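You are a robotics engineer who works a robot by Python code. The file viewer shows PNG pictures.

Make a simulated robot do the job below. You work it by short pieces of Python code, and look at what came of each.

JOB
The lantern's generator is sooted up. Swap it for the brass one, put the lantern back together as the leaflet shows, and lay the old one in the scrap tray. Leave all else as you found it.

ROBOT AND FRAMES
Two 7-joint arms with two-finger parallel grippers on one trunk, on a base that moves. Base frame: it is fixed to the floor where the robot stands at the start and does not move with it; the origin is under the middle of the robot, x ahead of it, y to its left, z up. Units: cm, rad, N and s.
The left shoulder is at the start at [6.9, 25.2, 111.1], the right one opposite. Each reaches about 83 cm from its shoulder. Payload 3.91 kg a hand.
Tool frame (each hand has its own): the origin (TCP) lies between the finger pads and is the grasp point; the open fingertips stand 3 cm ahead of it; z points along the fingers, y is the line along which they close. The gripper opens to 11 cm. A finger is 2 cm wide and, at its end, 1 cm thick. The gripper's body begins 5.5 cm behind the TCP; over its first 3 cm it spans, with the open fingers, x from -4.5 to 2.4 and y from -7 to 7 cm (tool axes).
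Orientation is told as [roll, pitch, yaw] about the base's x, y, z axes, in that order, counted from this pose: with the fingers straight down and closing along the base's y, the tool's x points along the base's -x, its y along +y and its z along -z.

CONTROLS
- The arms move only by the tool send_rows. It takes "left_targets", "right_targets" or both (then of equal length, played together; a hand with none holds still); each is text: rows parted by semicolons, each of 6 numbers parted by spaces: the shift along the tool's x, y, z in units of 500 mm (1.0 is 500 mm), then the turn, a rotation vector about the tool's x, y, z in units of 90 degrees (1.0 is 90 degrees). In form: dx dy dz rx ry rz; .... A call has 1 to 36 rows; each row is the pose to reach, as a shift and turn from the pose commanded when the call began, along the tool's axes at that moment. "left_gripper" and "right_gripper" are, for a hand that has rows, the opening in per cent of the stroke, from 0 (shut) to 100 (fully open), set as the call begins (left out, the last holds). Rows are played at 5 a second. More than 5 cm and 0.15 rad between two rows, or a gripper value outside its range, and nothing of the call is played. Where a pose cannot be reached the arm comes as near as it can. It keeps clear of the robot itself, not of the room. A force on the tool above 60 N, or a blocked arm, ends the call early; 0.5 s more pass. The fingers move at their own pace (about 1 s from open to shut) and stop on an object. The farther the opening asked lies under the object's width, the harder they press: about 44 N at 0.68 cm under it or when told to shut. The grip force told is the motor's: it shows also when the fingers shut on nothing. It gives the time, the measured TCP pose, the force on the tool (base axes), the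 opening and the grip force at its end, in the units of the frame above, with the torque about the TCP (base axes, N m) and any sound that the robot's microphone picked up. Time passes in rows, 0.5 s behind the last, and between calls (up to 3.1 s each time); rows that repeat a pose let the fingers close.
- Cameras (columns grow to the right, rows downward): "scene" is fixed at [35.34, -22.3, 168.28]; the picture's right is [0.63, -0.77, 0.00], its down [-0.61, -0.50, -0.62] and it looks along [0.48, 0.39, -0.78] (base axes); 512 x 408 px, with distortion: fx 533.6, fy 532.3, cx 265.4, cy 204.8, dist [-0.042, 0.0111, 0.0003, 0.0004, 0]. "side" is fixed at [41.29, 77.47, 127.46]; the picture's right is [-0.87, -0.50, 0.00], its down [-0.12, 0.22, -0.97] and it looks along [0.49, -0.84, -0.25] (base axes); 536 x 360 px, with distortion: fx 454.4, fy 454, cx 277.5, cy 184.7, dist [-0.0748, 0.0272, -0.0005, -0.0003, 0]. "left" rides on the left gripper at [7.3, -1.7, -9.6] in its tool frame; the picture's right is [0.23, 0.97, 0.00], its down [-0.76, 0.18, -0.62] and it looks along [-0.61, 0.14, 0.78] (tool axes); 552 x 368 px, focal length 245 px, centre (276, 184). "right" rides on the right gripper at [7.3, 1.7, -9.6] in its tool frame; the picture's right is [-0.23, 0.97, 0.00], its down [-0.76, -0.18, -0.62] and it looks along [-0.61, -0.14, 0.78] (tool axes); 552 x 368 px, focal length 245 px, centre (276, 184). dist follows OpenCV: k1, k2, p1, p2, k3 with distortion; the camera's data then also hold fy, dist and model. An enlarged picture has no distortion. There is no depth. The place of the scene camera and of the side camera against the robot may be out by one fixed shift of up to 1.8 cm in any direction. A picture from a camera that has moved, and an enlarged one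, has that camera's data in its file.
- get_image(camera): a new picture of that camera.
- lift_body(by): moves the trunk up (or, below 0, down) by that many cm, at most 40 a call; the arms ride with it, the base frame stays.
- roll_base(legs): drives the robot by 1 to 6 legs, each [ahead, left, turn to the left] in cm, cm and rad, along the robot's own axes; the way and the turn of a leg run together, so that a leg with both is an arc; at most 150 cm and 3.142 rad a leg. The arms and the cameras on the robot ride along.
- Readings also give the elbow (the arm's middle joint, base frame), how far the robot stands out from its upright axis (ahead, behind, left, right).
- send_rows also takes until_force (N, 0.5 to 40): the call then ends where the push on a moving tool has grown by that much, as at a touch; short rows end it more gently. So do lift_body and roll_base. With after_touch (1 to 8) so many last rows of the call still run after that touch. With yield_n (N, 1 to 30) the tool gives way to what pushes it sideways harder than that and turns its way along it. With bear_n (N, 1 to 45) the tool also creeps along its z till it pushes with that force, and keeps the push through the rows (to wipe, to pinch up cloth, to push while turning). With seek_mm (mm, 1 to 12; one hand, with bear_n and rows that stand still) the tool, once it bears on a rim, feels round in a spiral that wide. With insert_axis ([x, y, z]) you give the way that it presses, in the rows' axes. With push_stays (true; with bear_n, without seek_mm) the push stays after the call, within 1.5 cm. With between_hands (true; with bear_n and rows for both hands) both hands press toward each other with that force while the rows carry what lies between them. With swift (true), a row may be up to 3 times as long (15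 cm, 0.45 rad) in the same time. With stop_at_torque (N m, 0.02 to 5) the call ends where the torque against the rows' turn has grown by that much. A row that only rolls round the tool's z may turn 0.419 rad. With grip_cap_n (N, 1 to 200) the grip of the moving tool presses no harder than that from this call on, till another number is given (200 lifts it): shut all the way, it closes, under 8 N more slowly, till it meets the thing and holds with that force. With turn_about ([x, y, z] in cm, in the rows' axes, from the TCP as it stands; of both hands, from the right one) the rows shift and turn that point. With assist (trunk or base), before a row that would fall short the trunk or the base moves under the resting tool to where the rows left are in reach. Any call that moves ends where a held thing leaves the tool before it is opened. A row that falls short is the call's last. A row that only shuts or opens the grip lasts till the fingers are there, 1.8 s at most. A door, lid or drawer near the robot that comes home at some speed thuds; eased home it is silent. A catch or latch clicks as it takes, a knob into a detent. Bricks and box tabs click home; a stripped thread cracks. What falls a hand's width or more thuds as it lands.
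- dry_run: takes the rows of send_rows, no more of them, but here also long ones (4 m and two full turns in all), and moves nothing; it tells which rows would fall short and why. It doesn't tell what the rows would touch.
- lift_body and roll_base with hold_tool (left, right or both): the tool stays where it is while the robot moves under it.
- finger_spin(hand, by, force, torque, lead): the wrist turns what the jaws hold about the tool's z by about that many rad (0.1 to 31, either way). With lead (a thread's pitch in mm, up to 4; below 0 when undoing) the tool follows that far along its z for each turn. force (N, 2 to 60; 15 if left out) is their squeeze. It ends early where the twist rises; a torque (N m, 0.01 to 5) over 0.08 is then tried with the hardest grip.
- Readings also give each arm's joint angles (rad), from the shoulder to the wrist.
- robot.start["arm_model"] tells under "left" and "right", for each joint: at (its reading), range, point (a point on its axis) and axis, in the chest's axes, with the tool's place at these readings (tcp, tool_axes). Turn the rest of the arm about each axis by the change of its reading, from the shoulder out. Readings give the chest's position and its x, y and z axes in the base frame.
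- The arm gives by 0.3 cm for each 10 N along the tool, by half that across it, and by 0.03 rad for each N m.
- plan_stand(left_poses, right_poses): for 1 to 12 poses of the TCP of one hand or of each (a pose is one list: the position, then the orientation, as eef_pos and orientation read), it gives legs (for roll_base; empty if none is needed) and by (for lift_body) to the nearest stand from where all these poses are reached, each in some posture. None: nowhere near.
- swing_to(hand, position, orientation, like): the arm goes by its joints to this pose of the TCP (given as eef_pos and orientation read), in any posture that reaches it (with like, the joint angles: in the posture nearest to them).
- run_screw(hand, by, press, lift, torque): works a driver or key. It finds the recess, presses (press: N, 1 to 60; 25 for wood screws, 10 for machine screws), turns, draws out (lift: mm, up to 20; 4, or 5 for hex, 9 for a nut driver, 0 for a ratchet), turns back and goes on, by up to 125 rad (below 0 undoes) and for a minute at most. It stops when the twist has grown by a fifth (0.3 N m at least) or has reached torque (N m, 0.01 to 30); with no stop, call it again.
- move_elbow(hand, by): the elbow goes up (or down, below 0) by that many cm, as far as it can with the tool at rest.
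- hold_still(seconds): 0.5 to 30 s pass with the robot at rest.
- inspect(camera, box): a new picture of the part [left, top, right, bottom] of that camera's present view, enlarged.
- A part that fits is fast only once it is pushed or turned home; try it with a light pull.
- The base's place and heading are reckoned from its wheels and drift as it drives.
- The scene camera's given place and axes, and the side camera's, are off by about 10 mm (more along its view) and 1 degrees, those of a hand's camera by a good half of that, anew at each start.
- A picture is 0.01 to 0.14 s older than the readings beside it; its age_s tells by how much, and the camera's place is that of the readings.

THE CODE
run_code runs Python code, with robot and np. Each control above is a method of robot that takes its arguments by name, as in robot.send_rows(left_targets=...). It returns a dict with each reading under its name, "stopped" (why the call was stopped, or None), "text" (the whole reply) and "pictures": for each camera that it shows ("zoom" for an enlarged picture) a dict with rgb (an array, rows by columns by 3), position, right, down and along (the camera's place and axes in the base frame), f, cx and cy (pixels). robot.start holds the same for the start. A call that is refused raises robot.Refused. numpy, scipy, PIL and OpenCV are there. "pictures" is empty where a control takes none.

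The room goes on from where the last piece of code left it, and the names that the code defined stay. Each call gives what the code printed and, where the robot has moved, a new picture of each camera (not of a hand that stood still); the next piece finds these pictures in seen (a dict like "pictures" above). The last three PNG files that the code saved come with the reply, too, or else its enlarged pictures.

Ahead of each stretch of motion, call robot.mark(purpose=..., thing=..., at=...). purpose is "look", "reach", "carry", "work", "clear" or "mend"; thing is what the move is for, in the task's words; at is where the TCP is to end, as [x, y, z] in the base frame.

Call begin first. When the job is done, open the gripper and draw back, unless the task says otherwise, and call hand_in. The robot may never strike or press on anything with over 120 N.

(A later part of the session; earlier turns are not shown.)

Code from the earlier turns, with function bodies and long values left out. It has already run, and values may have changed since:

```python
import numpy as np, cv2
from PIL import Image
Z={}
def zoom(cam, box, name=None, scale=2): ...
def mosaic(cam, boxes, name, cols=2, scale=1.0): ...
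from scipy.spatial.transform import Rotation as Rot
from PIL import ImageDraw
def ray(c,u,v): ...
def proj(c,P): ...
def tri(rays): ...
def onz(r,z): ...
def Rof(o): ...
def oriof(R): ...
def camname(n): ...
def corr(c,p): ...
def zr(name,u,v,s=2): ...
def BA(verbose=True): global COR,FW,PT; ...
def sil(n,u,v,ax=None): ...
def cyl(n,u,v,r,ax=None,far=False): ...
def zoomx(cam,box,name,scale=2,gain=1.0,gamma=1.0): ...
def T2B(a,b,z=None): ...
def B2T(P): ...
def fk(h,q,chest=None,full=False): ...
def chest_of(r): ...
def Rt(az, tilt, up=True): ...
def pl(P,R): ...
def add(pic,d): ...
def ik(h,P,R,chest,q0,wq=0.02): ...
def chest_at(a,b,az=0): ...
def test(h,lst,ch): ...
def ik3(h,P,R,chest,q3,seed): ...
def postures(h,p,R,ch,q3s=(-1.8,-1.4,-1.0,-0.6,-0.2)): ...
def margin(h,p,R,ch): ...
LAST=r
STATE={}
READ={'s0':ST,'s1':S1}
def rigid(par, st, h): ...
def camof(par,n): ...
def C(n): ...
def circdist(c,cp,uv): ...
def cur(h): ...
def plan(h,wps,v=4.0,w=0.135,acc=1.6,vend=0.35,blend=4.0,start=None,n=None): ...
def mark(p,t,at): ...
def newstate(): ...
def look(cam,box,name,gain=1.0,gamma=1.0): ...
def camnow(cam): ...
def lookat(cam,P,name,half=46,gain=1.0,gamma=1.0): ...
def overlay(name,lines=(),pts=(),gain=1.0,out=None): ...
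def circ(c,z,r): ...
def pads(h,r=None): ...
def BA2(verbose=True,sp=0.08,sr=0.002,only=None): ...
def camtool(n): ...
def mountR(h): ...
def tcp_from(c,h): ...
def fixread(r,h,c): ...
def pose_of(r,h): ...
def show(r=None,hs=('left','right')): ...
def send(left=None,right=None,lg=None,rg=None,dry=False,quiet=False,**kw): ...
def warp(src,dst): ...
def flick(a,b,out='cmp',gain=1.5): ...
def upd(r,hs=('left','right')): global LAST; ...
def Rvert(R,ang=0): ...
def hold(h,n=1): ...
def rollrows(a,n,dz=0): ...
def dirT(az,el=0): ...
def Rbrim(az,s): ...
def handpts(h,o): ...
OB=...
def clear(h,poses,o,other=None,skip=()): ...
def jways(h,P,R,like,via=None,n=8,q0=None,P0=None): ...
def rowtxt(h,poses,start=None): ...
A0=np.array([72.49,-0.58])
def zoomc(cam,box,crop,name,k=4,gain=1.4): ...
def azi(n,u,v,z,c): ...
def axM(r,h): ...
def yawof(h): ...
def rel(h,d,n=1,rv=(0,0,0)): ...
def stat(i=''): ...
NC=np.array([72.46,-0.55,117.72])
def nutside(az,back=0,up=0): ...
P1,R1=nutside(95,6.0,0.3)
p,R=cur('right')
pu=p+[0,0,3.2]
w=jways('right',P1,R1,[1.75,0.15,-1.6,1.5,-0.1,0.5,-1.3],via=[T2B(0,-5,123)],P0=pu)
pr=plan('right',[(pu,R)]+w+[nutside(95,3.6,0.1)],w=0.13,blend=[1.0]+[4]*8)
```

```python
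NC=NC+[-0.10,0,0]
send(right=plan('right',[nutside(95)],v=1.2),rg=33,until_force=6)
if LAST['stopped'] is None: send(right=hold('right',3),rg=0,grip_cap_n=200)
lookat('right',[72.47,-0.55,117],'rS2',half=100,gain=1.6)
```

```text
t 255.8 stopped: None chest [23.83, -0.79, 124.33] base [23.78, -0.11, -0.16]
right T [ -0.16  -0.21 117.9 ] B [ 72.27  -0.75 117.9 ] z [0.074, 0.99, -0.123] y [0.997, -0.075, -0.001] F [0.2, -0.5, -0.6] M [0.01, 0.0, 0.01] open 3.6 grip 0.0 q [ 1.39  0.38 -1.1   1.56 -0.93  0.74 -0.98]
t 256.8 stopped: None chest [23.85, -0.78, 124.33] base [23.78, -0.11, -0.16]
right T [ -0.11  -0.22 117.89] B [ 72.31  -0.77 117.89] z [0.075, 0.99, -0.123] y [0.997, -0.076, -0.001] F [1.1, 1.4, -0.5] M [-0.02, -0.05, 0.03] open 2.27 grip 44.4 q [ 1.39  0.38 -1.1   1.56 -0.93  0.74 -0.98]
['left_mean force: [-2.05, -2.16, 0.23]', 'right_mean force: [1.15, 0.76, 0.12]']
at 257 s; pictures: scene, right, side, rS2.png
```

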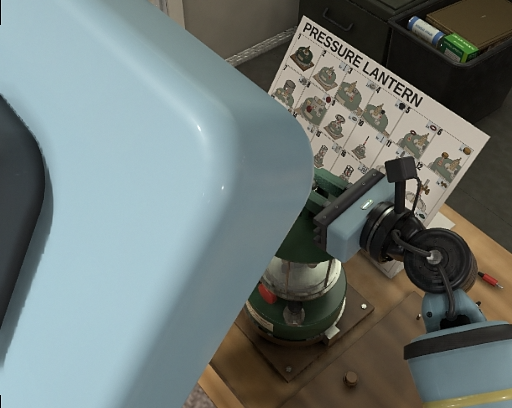

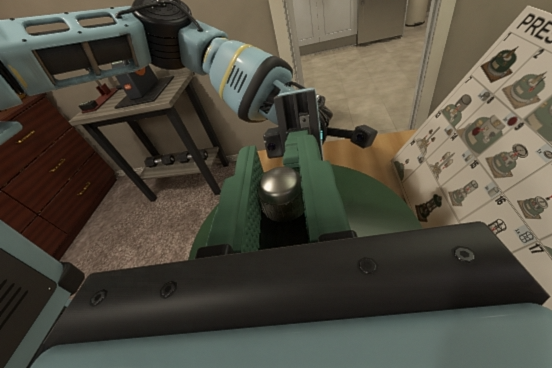

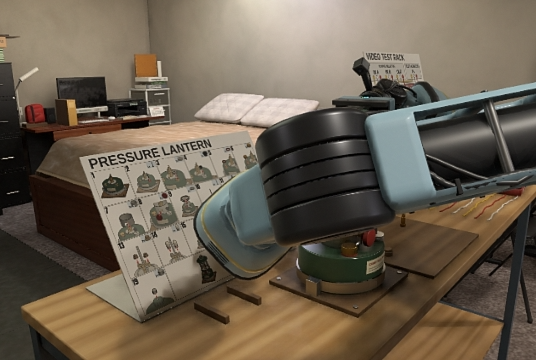

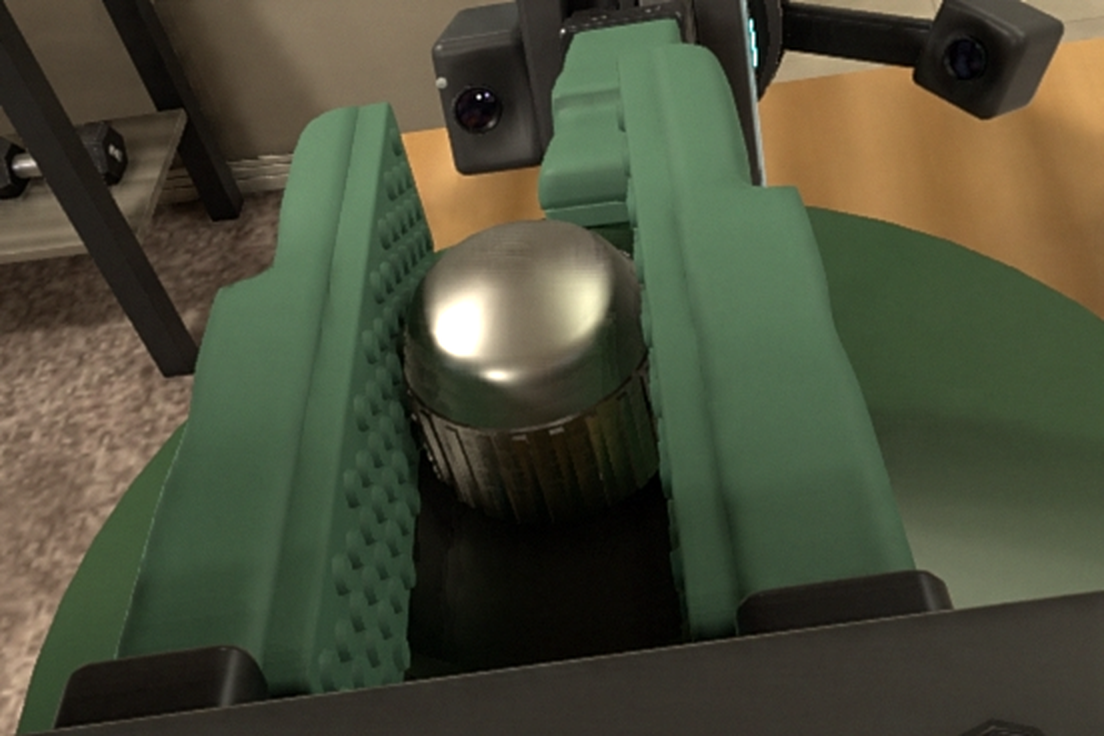

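```python
def about(h,c,ang,n):
    p,R=cur(h); out=[]
    for k in range(1,n+1):
        Rz=Rot.from_rotvec([0,0,ang*k/n]).as_matrix(); out.append((c+Rz@(p-c),Rz@R))
    return out
mark('work','lantern top nut',cur('right')[0])
for i in range(3):
    p,R=cur('right'); c=p+R[:,2]*0.25
    send(right=about('right',c,0.09,2),stop_at_torque=1.3,quiet=True); stat(i)
    if LAST['stopped']: break
lookat('right',[72.47,-0.55,117],'rS3',half=100,gain=1.6)
```

```text
0 257.5 yaw 1.543 open 2.27 44.4 Mr [0.0, -0.02, -0.46] Fr [-0.1, 0.4, -0.4] Mleft 0.39 [0.17, -0.23, 0.05] None
1 258.2 yaw 1.647 open 2.3 44.4 Mr [-0.06, -0.01, -0.48] Fr [1.4, 0.0, 0.2] Mleft 0.41 [0.17, -0.16, 0.1] None
2 259.0 yaw 1.759 open 2.4 43.6 Mr [0.0, -0.03, -0.43] Fr [3.9, -0.5, 0.6] Mleft 0.50 [0.15, -0.23, 0.07] None
at 259 s; pictures: scene, right, side, rS3.png
```

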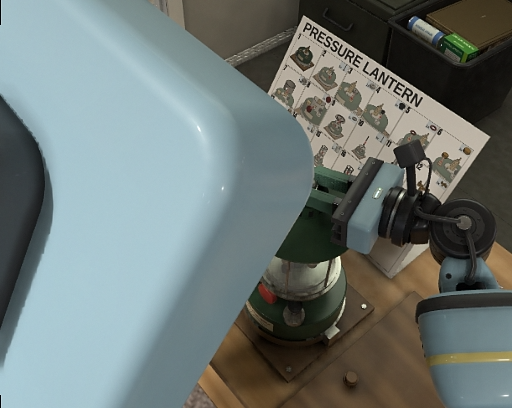

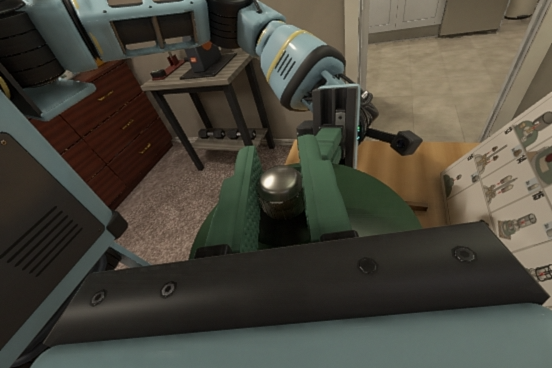

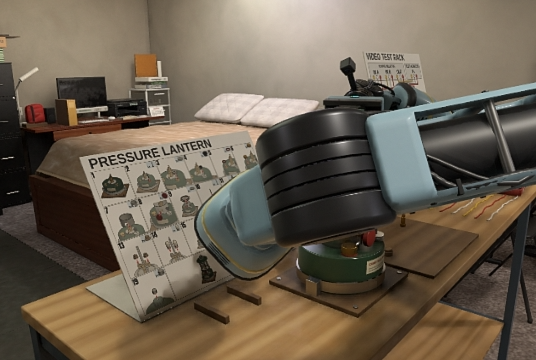

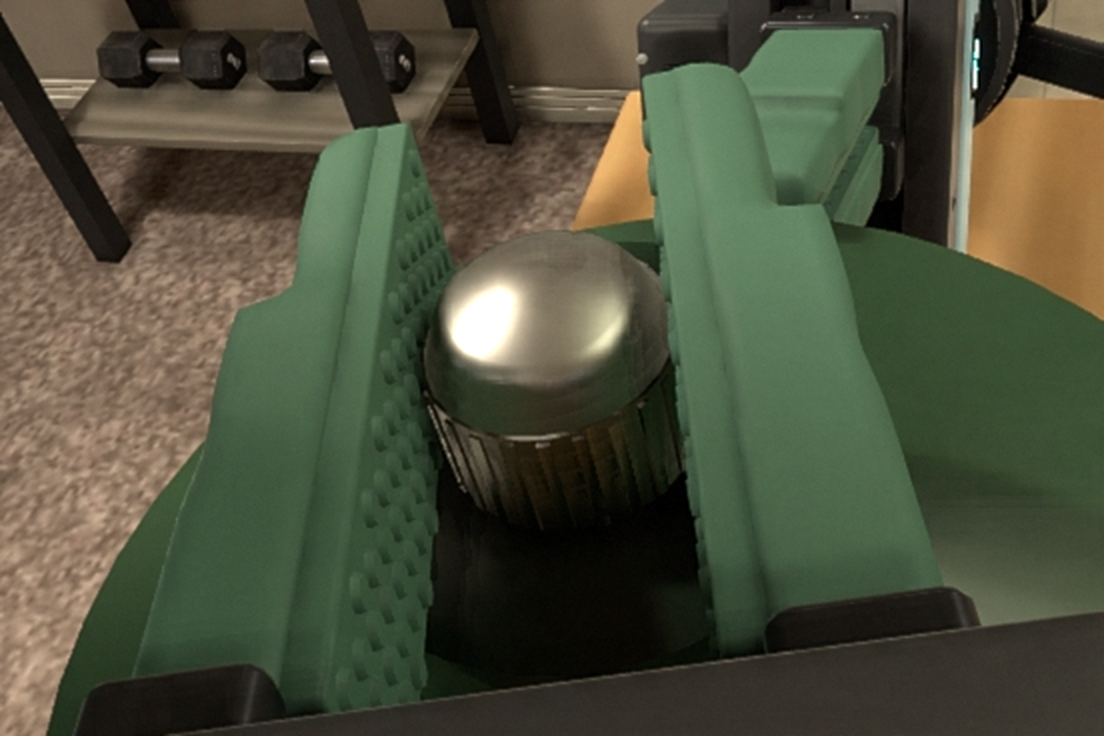

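```python
mark('mend','lantern hood',cur('left')[0])
p,R=cur('right'); c=p+R[:,2]*0.25
A3=np.r_[A0,112]
send(right=about('right',c,-0.30,4),quiet=True); stat('back')
for i in range(3):
    send(left=about('left',A3,-0.015,2),lg=0,grip_cap_n=44,quiet=True); stat('pre%d'%i); print(LAST['left_contact_force'],LAST['left_opening'])
    if axM(LAST,'left')>0.6: break
```

```text
back 260.2 yaw 1.472 open 2.27 43.9 Mr [-0.04, -0.07, 0.36] Fr [5.1, -0.4, 1.2] Mleft -0.23 [0.18, -0.16, -0.1] None
pre0 260.9 yaw 1.472 open 2.26 44.4 Mr [0.0, -0.11, 0.03] Fr [4.2, 1.5, -0.8] Mleft 0.15 [0.16, -0.17, 0.02] None
[-1.4, -0.5, -0.5] 0.42
pre1 261.6 yaw 1.459 open 2.27 44.4 Mr [-0.01, -0.05, -0.08] Fr [4.1, 0.3, -1.3] Mleft 0.15 [0.2, -0.2, 0.03] None
[-1.4, -0.8, -0.7] 0.42
pre2 262.2 yaw 1.446 open 2.27 43.9 Mr [0.0, -0.05, -0.16] Fr [3.9, 1.6, 0.7] Mleft 0.33 [0.15, -0.25, 0.16] None
[-2.4, -3.3, -1.4] 0.42
at 262 s; pictures: scene, right, left, side
```

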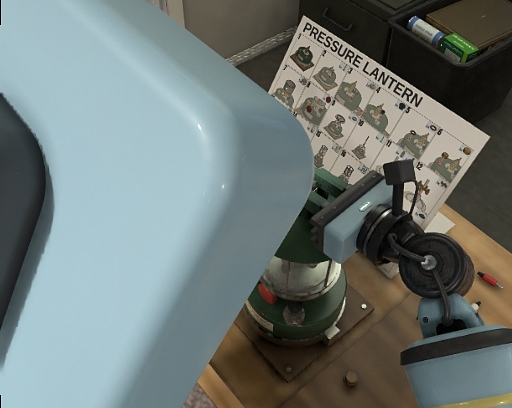

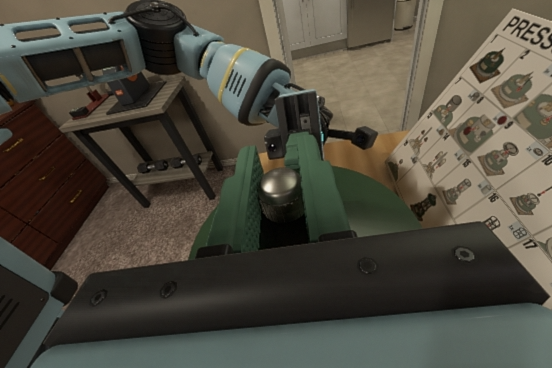

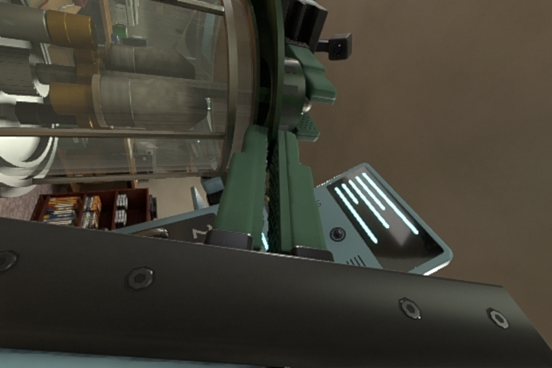

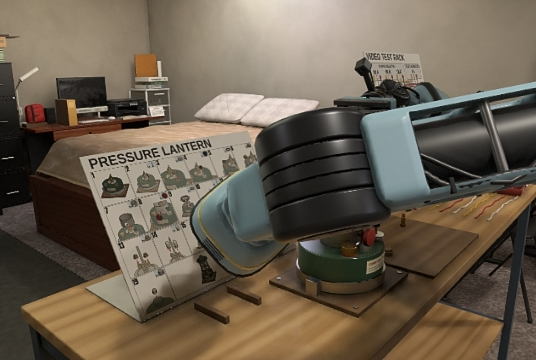

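```python
def axm(r,h):
    p=pose_of(r,h)[0][:2]-A0; F=r.get(h+'_mean force') or r[h+'_contact_force']; return (p[0]*F[1]-p[1]*F[0])/100+r[h+'_wrist_torque'][2]
for i in range(5):
    p,R=cur('right'); c=p+R[:,2]*0.25
    send(left=about('left',A3,-0.02,2),right=about('right',c,-0.02,2),quiet=True); stat('pre%d'%i); print(LAST['left_contact_force'],LAST['left_opening'])
    if axM(LAST,'left')+LAST['right_wrist_torque'][2]>0.55: break
look('right',[205,85,355,235],'rS4',gain=2)
```

```text
pre0 263.0 yaw 1.430 open 2.27 43.9 Mr [0.03, 0.02, 0.01] Fr [2.4, 1.2, 0.5] Mleft 0.23 [0.24, -0.26, 0.07] None
[-2.1, -1.9, -2.3] 0.42
pre1 263.7 yaw 1.410 open 2.27 43.9 Mr [-0.03, -0.03, -0.12] Fr [4.4, 1.3, 0.3] Mleft 0.34 [0.12, -0.22, 0.02] None
[-3.5, -0.7, -0.4] 0.42
pre2 264.5 yaw 1.389 open 2.27 43.8 Mr [-0.03, 0.0, -0.07] Fr [2.4, 0.5, -0.5] Mleft 0.32 [0.13, -0.19, 0.04] None
[-3.0, -0.5, -0.5] 0.42
pre3 265.2 yaw 1.373 open 2.27 43.5 Mr [0.01, -0.02, -0.07] Fr [4.3, 1.7, -0.2] Mleft 0.33 [0.17, -0.25, 0.05] None
[-3.2, -1.0, 0.1] 0.42
pre4 266.1 yaw 1.347 open 2.27 44.0 Mr [-0.04, 0.05, -0.13] Fr [3.4, 1.7, 0.6] Mleft 0.22 [0.17, -0.25, -0.03] None
[-3.2, -1.6, -0.2] 0.42
at 266 s; pictures: scene, right, left, side, rS4.png
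```

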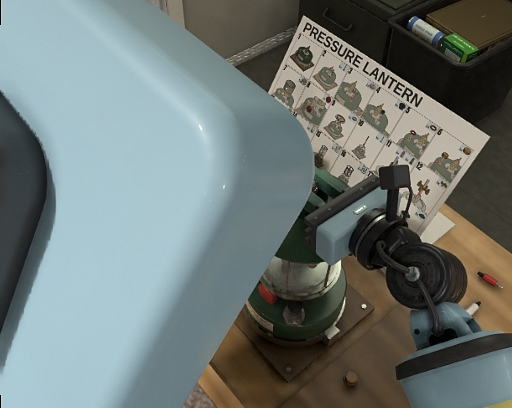

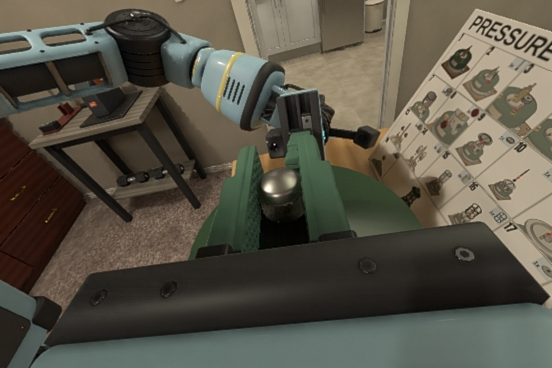

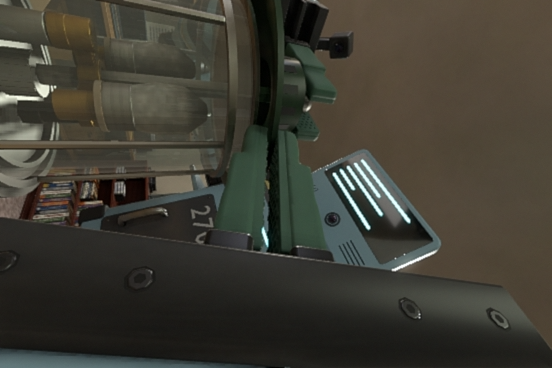

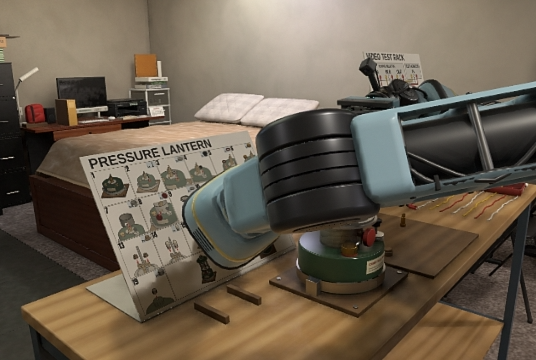

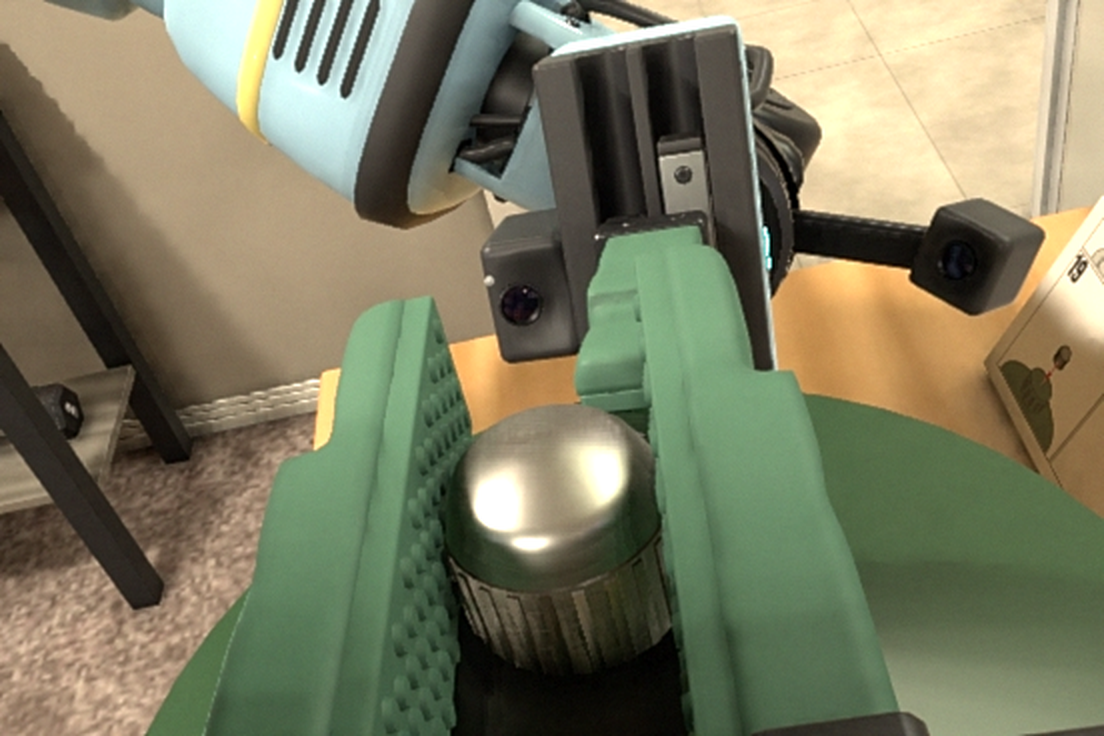

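```python
look('left',[0,0,150,100],'lPost3',gain=1.8); overlay('lPost2',[],gain=1.8,out='t1')
look('side',[300,190,390,250],'sdH7',gain=2)
```

```text
at 266 s; pictures: lPost3.png, t1.png, sdH7.png
```

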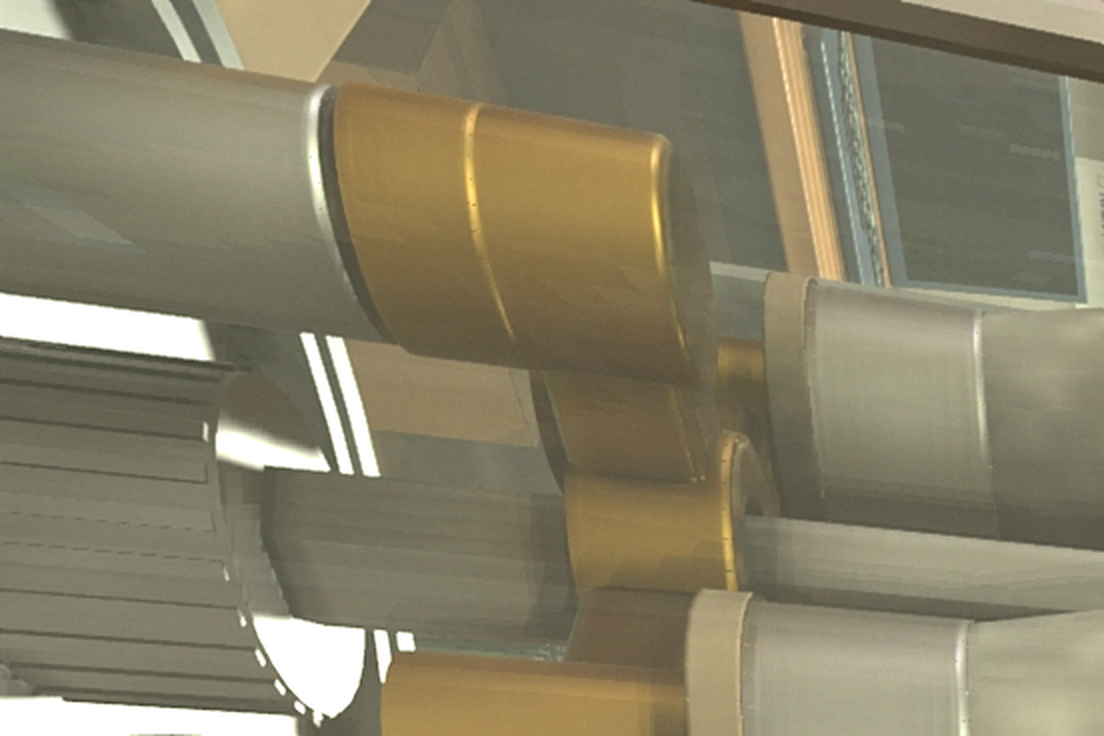

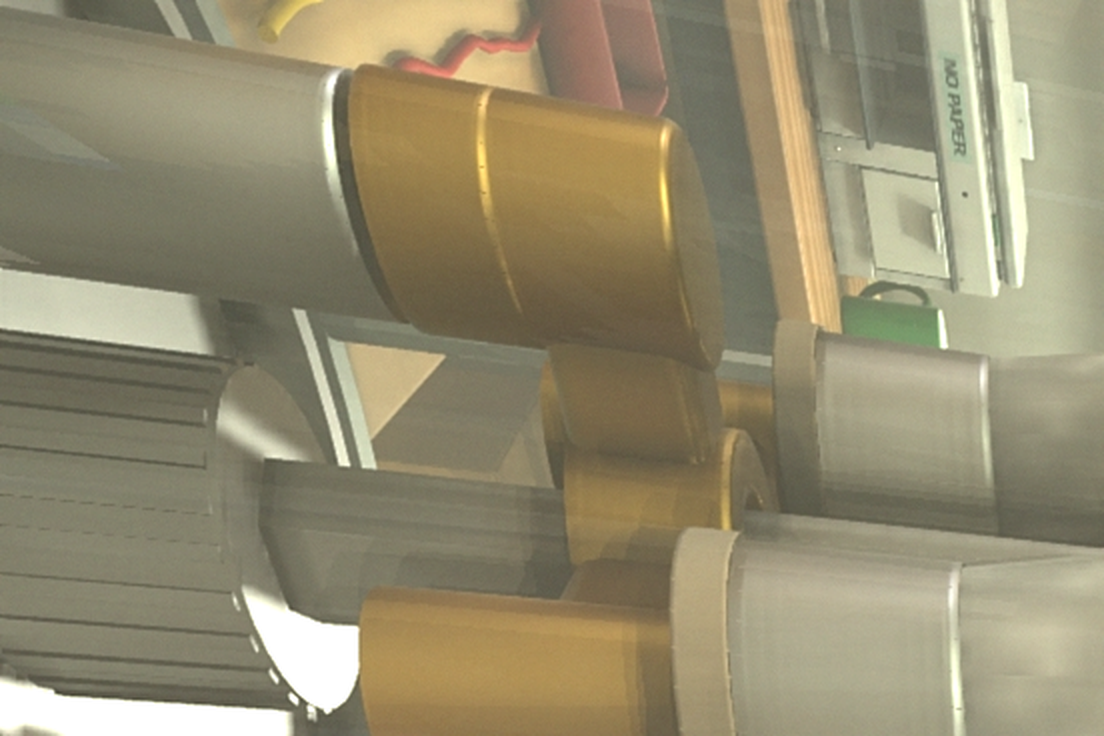

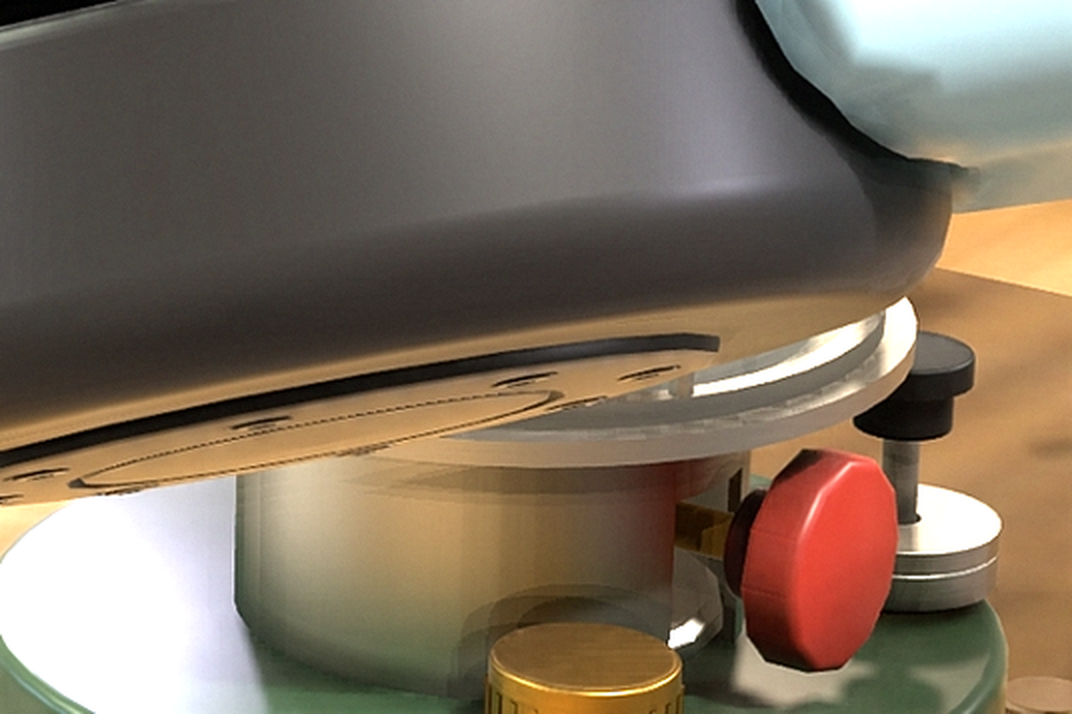

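```python
look('left',[170,35,370,168],'lB4',gain=1.8); flick('lB3','lB4','cmp',2.5)
look('scene',[285,170,370,238],'scH',gain=2)
print(cur('left')[1][:,0],[ (k,np.arctan2(*READ[STATE[k]]['left_R'][1::-1,0]).round(3)) for k in ['lB2','lB3','lB4','lPost2','lPost3']])
```

```text
[ 0.95 -0.3   0.  ] [('lB2', np.float64(-0.162)), ('lB3', np.float64(-0.158)), ('lB4', np.float64(-0.305)), ('lPost2', np.float64(-0.158)), ('lPost3', np.float64(-0.305))]
at 266 s; pictures: lB4.png, cmp.png, scH.png
```

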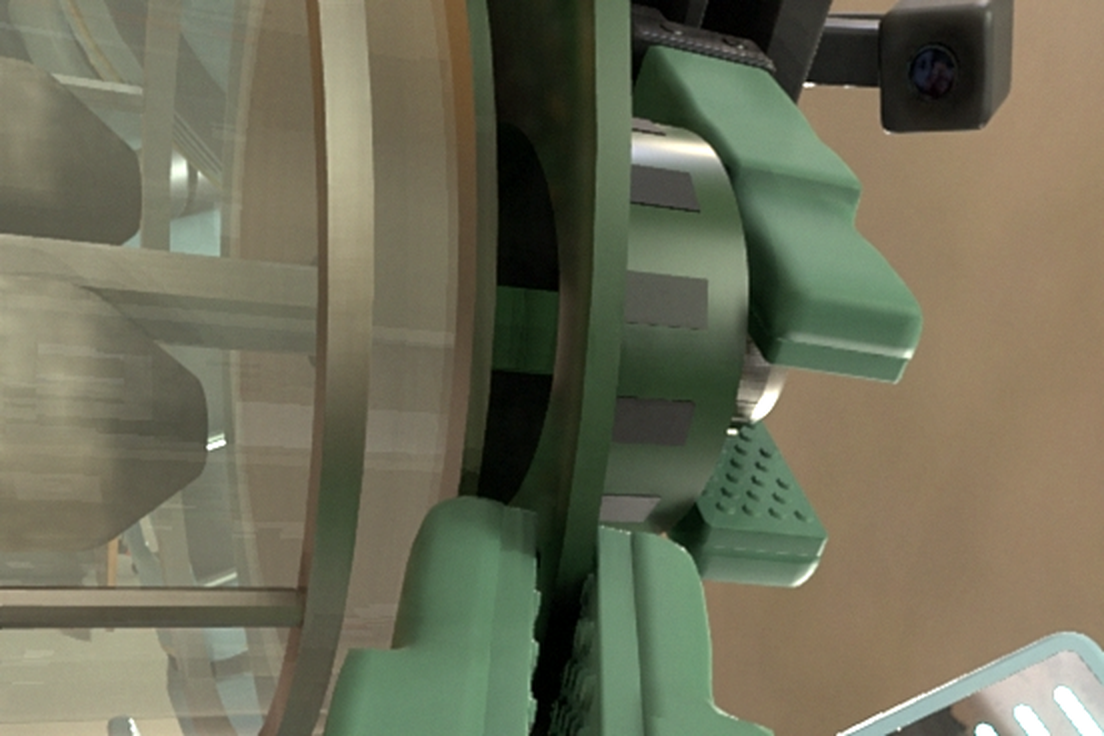

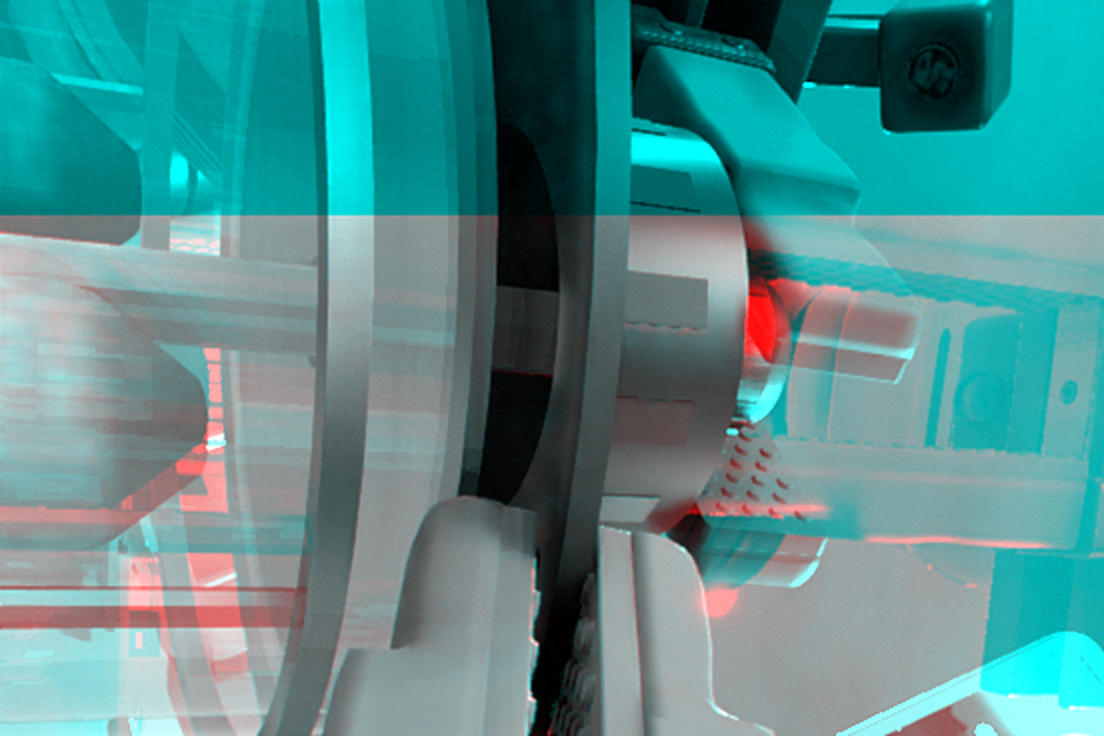

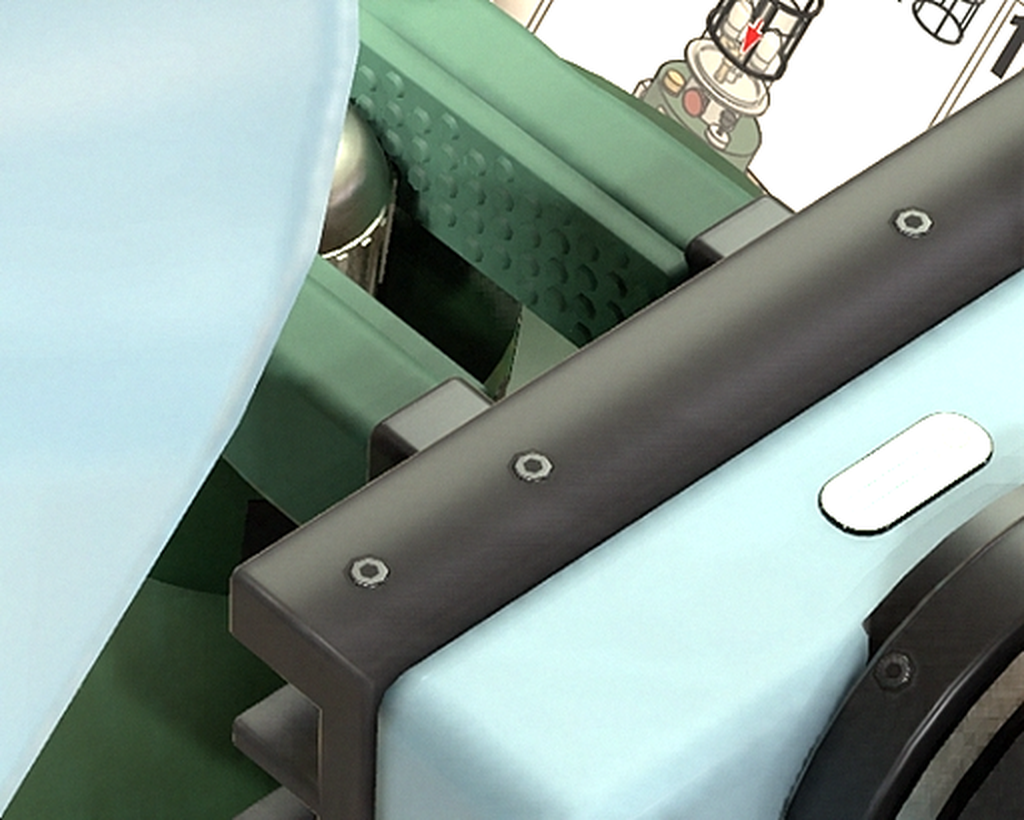

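```python
def unwrap(n,ax,r,z0,z1,a0,a1,H=60,W=1000):
    c=C(n); a=np.radians(np.linspace(a0,a1,W)); z=np.linspace(z1,z0,H); Aa,Zz=np.meshgrid(a,z)
    uv=proj(c,np.c_[ax[0]+r*np.cos(Aa).ravel(),ax[1]+r*np.sin(Aa).ravel(),Zz.ravel()])-0.5
    return cv2.remap(c['rgb'].mean(2).astype(np.float32),uv[:,0].reshape(H,W).astype(np.float32),uv[:,1].reshape(H,W).astype(np.float32),cv2.INTER_CUBIC)
def axfrom(n,pa,pb,dist_r=1.2):
    (o,d1),(o,d2)=zr(n,*pa),zr(n,*pb); a1,a2=np.arctan2(d1[1],d1[0]),np.arctan2(d2[1],d2[0]); m=(a1+a2)/2
    D=np.linalg.norm(A0-o[:2]); return o[:2]+D*np.array([np.cos(m),np.sin(m)]), D*np.sin(abs(a1-a2)/2)
rows=[]
for n,pa,pb in [('lPost',(300,285),(350,612)),('lPost2',(100,342),(100,702)),('lPost3',(100,350),(100,703))]:
    ax,r=axfrom(n,pa,pb); print(n,ax,r)
    U=unwrap(n,ax,r,100.3,100.95,-10,110); U=U-cv2.GaussianBlur(U,(0,0),25); rows.append(np.clip(128+U*9,0,255))
    U=unwrap(n,ax,0.53,101.3,101.9,-10,110); U=U-U.mean(); rows.append(np.clip(128+U*5,0,255)); rows.append(np.full((8,1000),255))
im=Image.fromarray(np.vstack(rows).astype(np.uint8)).convert('RGB'); d=ImageDraw.Draw(im)
for a in range(-10,111,10): x=(a+10)/120*999; d.line([(x,0),(x,8)],fill=(255,0,0)); d.text((x+2,0),str(a),fill=(255,255,0))
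im.save('unw.png')
```

```text
lPost [72.45 -0.56] 1.192664216127664
lPost2 [72.35 -0.5 ] 1.2010294043184533
lPost3 [72.51 -0.6 ] 1.1711131082033597
at 266 s; pictures: unw.png
```

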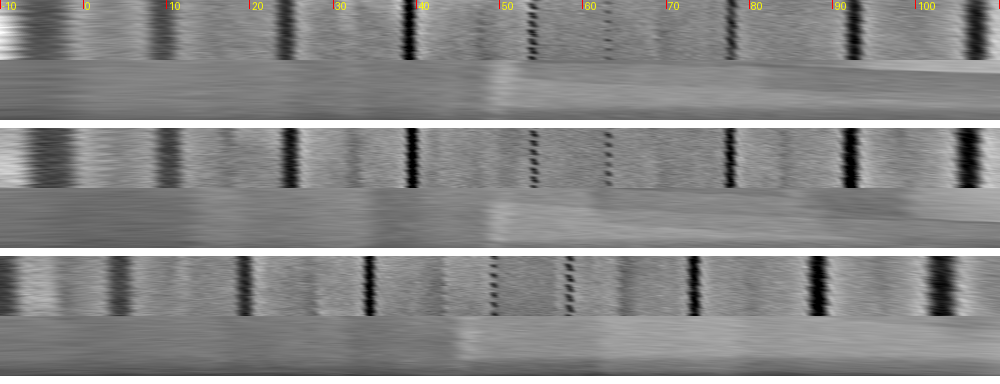

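```python
def postang(n='lP',show_=False):
    z=zoom('left',[0,0,150,100]); Z[n]=z; STATE[n]=newstate()
    c=C(n); g=z['rgb'].mean(2).astype(np.float32)
    # find the foot's two outlines along a line across the axis, then the rib edges
    o=c['position'][:2]; u=(A0-o)/np.linalg.norm(A0-o); t=np.array([-u[1],u[0]]); ss=np.linspace(-1.7,1.7,341); prof=0
    for zz in (100.45,100.55,100.65,100.75):
        uv=proj(c,np.c_[A0[0]+ss*t[0],A0[1]+ss*t[1],np.full(341,zz)])-0.5
        prof=prof+cv2.remap(g,uv[:,:1].astype(np.float32),uv[:,1:].astype(np.float32),cv2.INTER_LINEAR).ravel()
    gr=np.abs(np.gradient(prof)); a=ss[np.argmax(gr*(np.abs(ss+1.2)<0.25))]; b=ss[np.argmax(gr*(np.abs(ss-1.2)<0.25))]
    ax=A0+t*(a+b)/2; ca=np.degrees(np.arctan2(-u[1],-u[0])); A=np.linspace(ca-42,ca-8,340)
    U=unwrap(n,ax,(b-a)/2,100.4,100.95,A[0],A[-1],W=340).mean(0); U=U-cv2.GaussianBlur(U[None],(0,0),30)[0]
    w=np.clip(-U,0,None)**3; ph=np.degrees(np.angle((w*np.exp(1j*np.radians(A)*24)).sum()))/24
    return round(ph%15,1),round(b-a,2)
print('post (start 9.3 mod 15)',postang())
for s in (0.5,3):
    upd(robot.hold_still(seconds=s)); print(LAST['time_s'],'left %.2f right %.2f'%(axm(LAST,'left'),LAST['right_wrist_torque'][2]),postang())
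```

```text
post (start 9.3 mod 15) (np.float64(2.5), np.float64(2.54))
266.6 left 0.15 right -0.13 (np.float64(2.2), np.float64(2.54))
269.6 left 0.18 right -0.12 (np.float64(2.5), np.float64(2.54))
at 270 s; pictures: scene, side, 315_zoom.png, 319_zoom.png, 323_zoom.png
```

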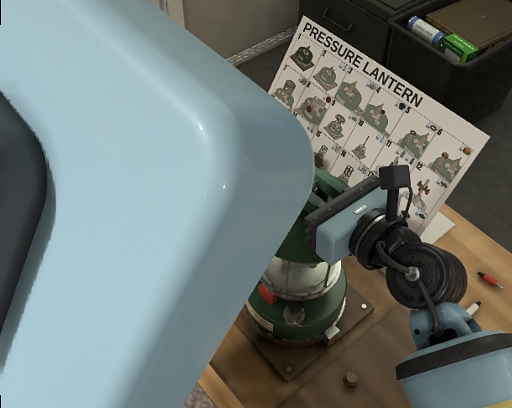

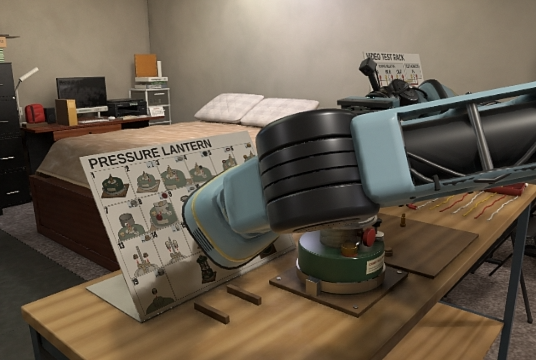

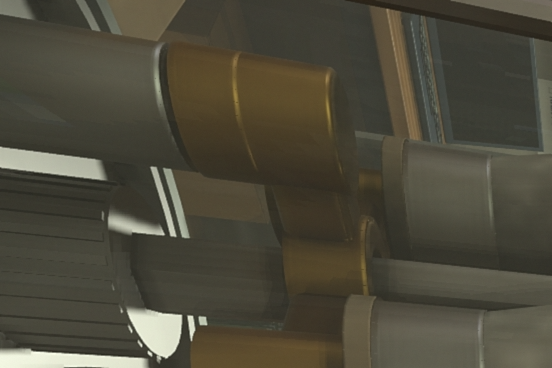

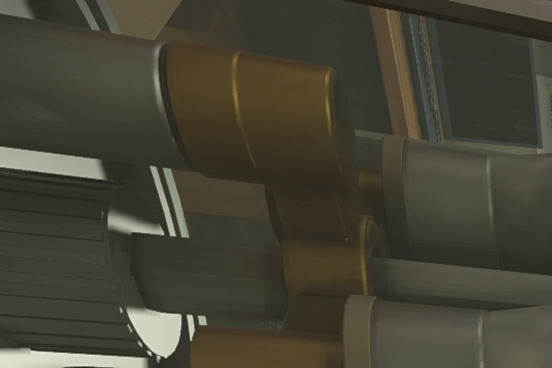

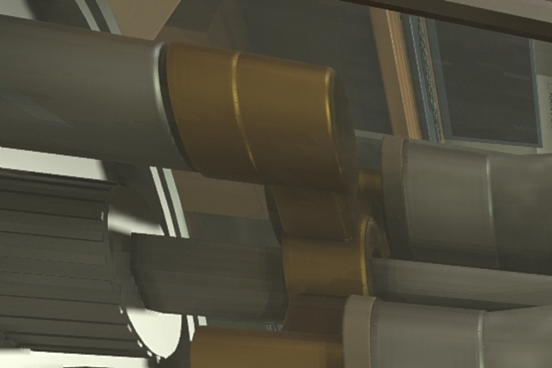

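```python
def postang(n='lP'):
    z=zoom('left',[0,0,150,100]); Z[n]=z; STATE[n]=newstate()
    c=C(n); g=z['rgb'].mean(2).astype(np.float32)
    o=c['position'][:2]; u=(A0-o)/np.linalg.norm(A0-o); t=np.array([-u[1],u[0]]); ss=np.linspace(-1.7,1.7,341); prof=0
    for zz in (100.45,100.55,100.65,100.75):
        uv=proj(c,np.c_[A0[0]+ss*t[0],A0[1]+ss*t[1],np.full(341,zz)])-0.5
        prof=prof+cv2.remap(g,uv[:,:1].astype(np.float32),uv[:,1:].astype(np.float32),cv2.INTER_LINEAR).ravel()
    gr=np.gradient(prof); sc=[(-gr[i]+gr[i+238],i) for i in range(20,85)]; i=max(sc)[1]
    ax=A0+t*(ss[i]+ss[i+238])/2; ca=np.degrees(np.arctan2(-u[1],-u[0])); A=np.linspace(ca-45,ca-8,340)
    U=unwrap(n,ax,1.19,100.4,100.95,A[0],A[-1],W=340).mean(0); U=U-cv2.GaussianBlur(U[None],(0,0),30)[0]
    w=np.clip(-U,0,None)**3; ph=np.degrees(np.angle((w*np.exp(1j*np.radians(A)*24)).sum()))/24
    U2=unwrap(n,ax,1.19,100.3,100.95,-10,110,H=30); U3=unwrap(n,ax,0.53,101.3,101.9,-10,110,H=24)
    STRIP.append(np.vstack([np.clip(128+(U2-cv2.GaussianBlur(U2,(0,0),25))*9,0,255),np.clip(128+(U3-U3.mean())*6,0,255),np.full((4,1000),255)]))
    return round(float(ph%15),1)
def strips():
    im=Image.fromarray(np.vstack(STRIP).astype(np.uint8)).convert('RGB'); d=ImageDraw.Draw(im)
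    for a in range(-10,111,10): x=(a+10)/120*999; d.line([(x,0),(x,8)],fill=(255,0,0)); d.text((x+2,0),str(a),fill=(255,255,0))
    im.save('unw.png')
STRIP=[]
mark('clear','lantern hood',cur('left')[0])
send(left=hold('left',2),lg=11,quiet=True); stat('open'); print(postang())
mark('work','lantern top nut',cur('right')[0])
for i in range(4):
    p,R=cur('right'); c=p+R[:,2]*0.25
    send(right=about('right',c,0.11,14),quiet=True); stat(i); print(postang())
strips()
```

```text
open 270.7 yaw 1.331 open 2.27 44.4 Mr [-0.01, 0.01, -0.03] Fr [2.9, 1.2, 1.2] Mleft 0.02 [0.03, -0.01, -0.02] None
4.6
0 273.6 yaw 1.457 open 2.27 44.3 Mr [-0.01, 0.04, -0.22] Fr [2.5, -0.7, 0.9] Mleft -0.06 [-0.02, 0.01, -0.01] None
5.3
1 276.8 yaw 1.559 open 2.27 44.4 Mr [-0.03, -0.03, -0.19] Fr [1.7, -0.3, 0.2] Mleft -0.12 [0.0, 0.0, 0.0] None
6.8
2 279.8 yaw 1.677 open 2.27 43.7 Mr [0.05, -0.01, -0.21] Fr [1.0, 1.7, 0.0] Mleft 0.03 [-0.03, -0.01, 0.03] None
7.9
3 283.0 yaw 1.806 open 2.27 44.3 Mr [0.0, -0.03, -0.13] Fr [0.3, 0.5, 0.1] Mleft 0.03 [0.0, 0.0, -0.01] None
8.8
at 283 s; pictures: scene, right, left, side, unw.png
```

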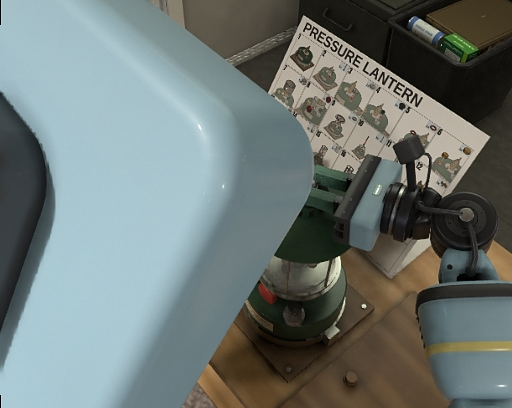

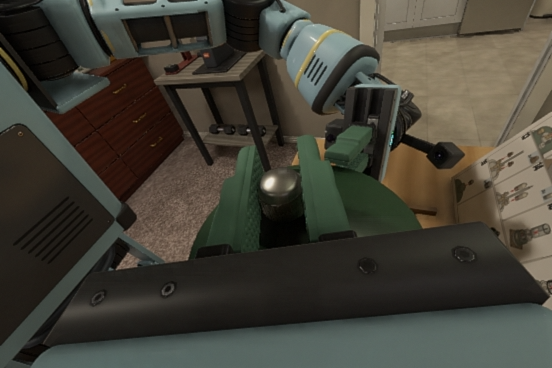

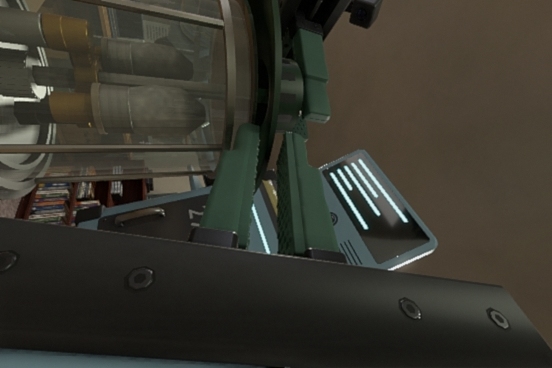

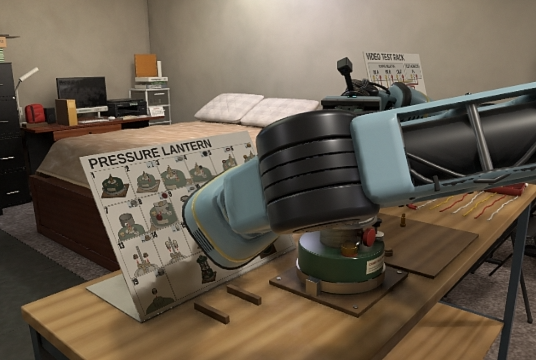

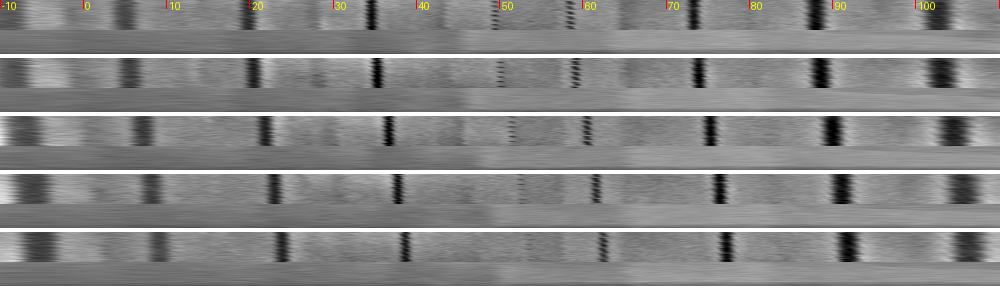

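```python
p,R=cur('right'); c=p+R[:,2]*0.25
send(right=about('right',c,0.28,22),quiet=True); stat(); print(postang()); show(hs=['right'])
STRIP=STRIP[-2:]; strips()
look('left',[170,35,370,168],'lB5',gain=1.8)
```

```text
287.8 yaw 2.076 open 2.27 44.5 Mr [0.04, -0.07, -0.05] Fr [-1.8, 0.7, -0.2] Mleft 0.03 [-0.02, 0.0, 0.03] None
10.7
t 287.8 stopped: None chest [23.91, -0.56, 124.31] base [23.78, -0.1, -0.16]
right T [ -0.11  -0.18 117.78] B [ 72.32  -0.73 117.78] z [-0.487, 0.865, -0.125] y [0.871, 0.491, -0.001] F [-1.8, 0.7, -0.2] M [0.04, -0.07, -0.05] open 2.27 grip 44.5 q [ 1.52  0.04 -1.03  0.86 -0.69  1.58 -1.38]
at 288 s; pictures: scene, right, side, unw.png, lB5.png
```

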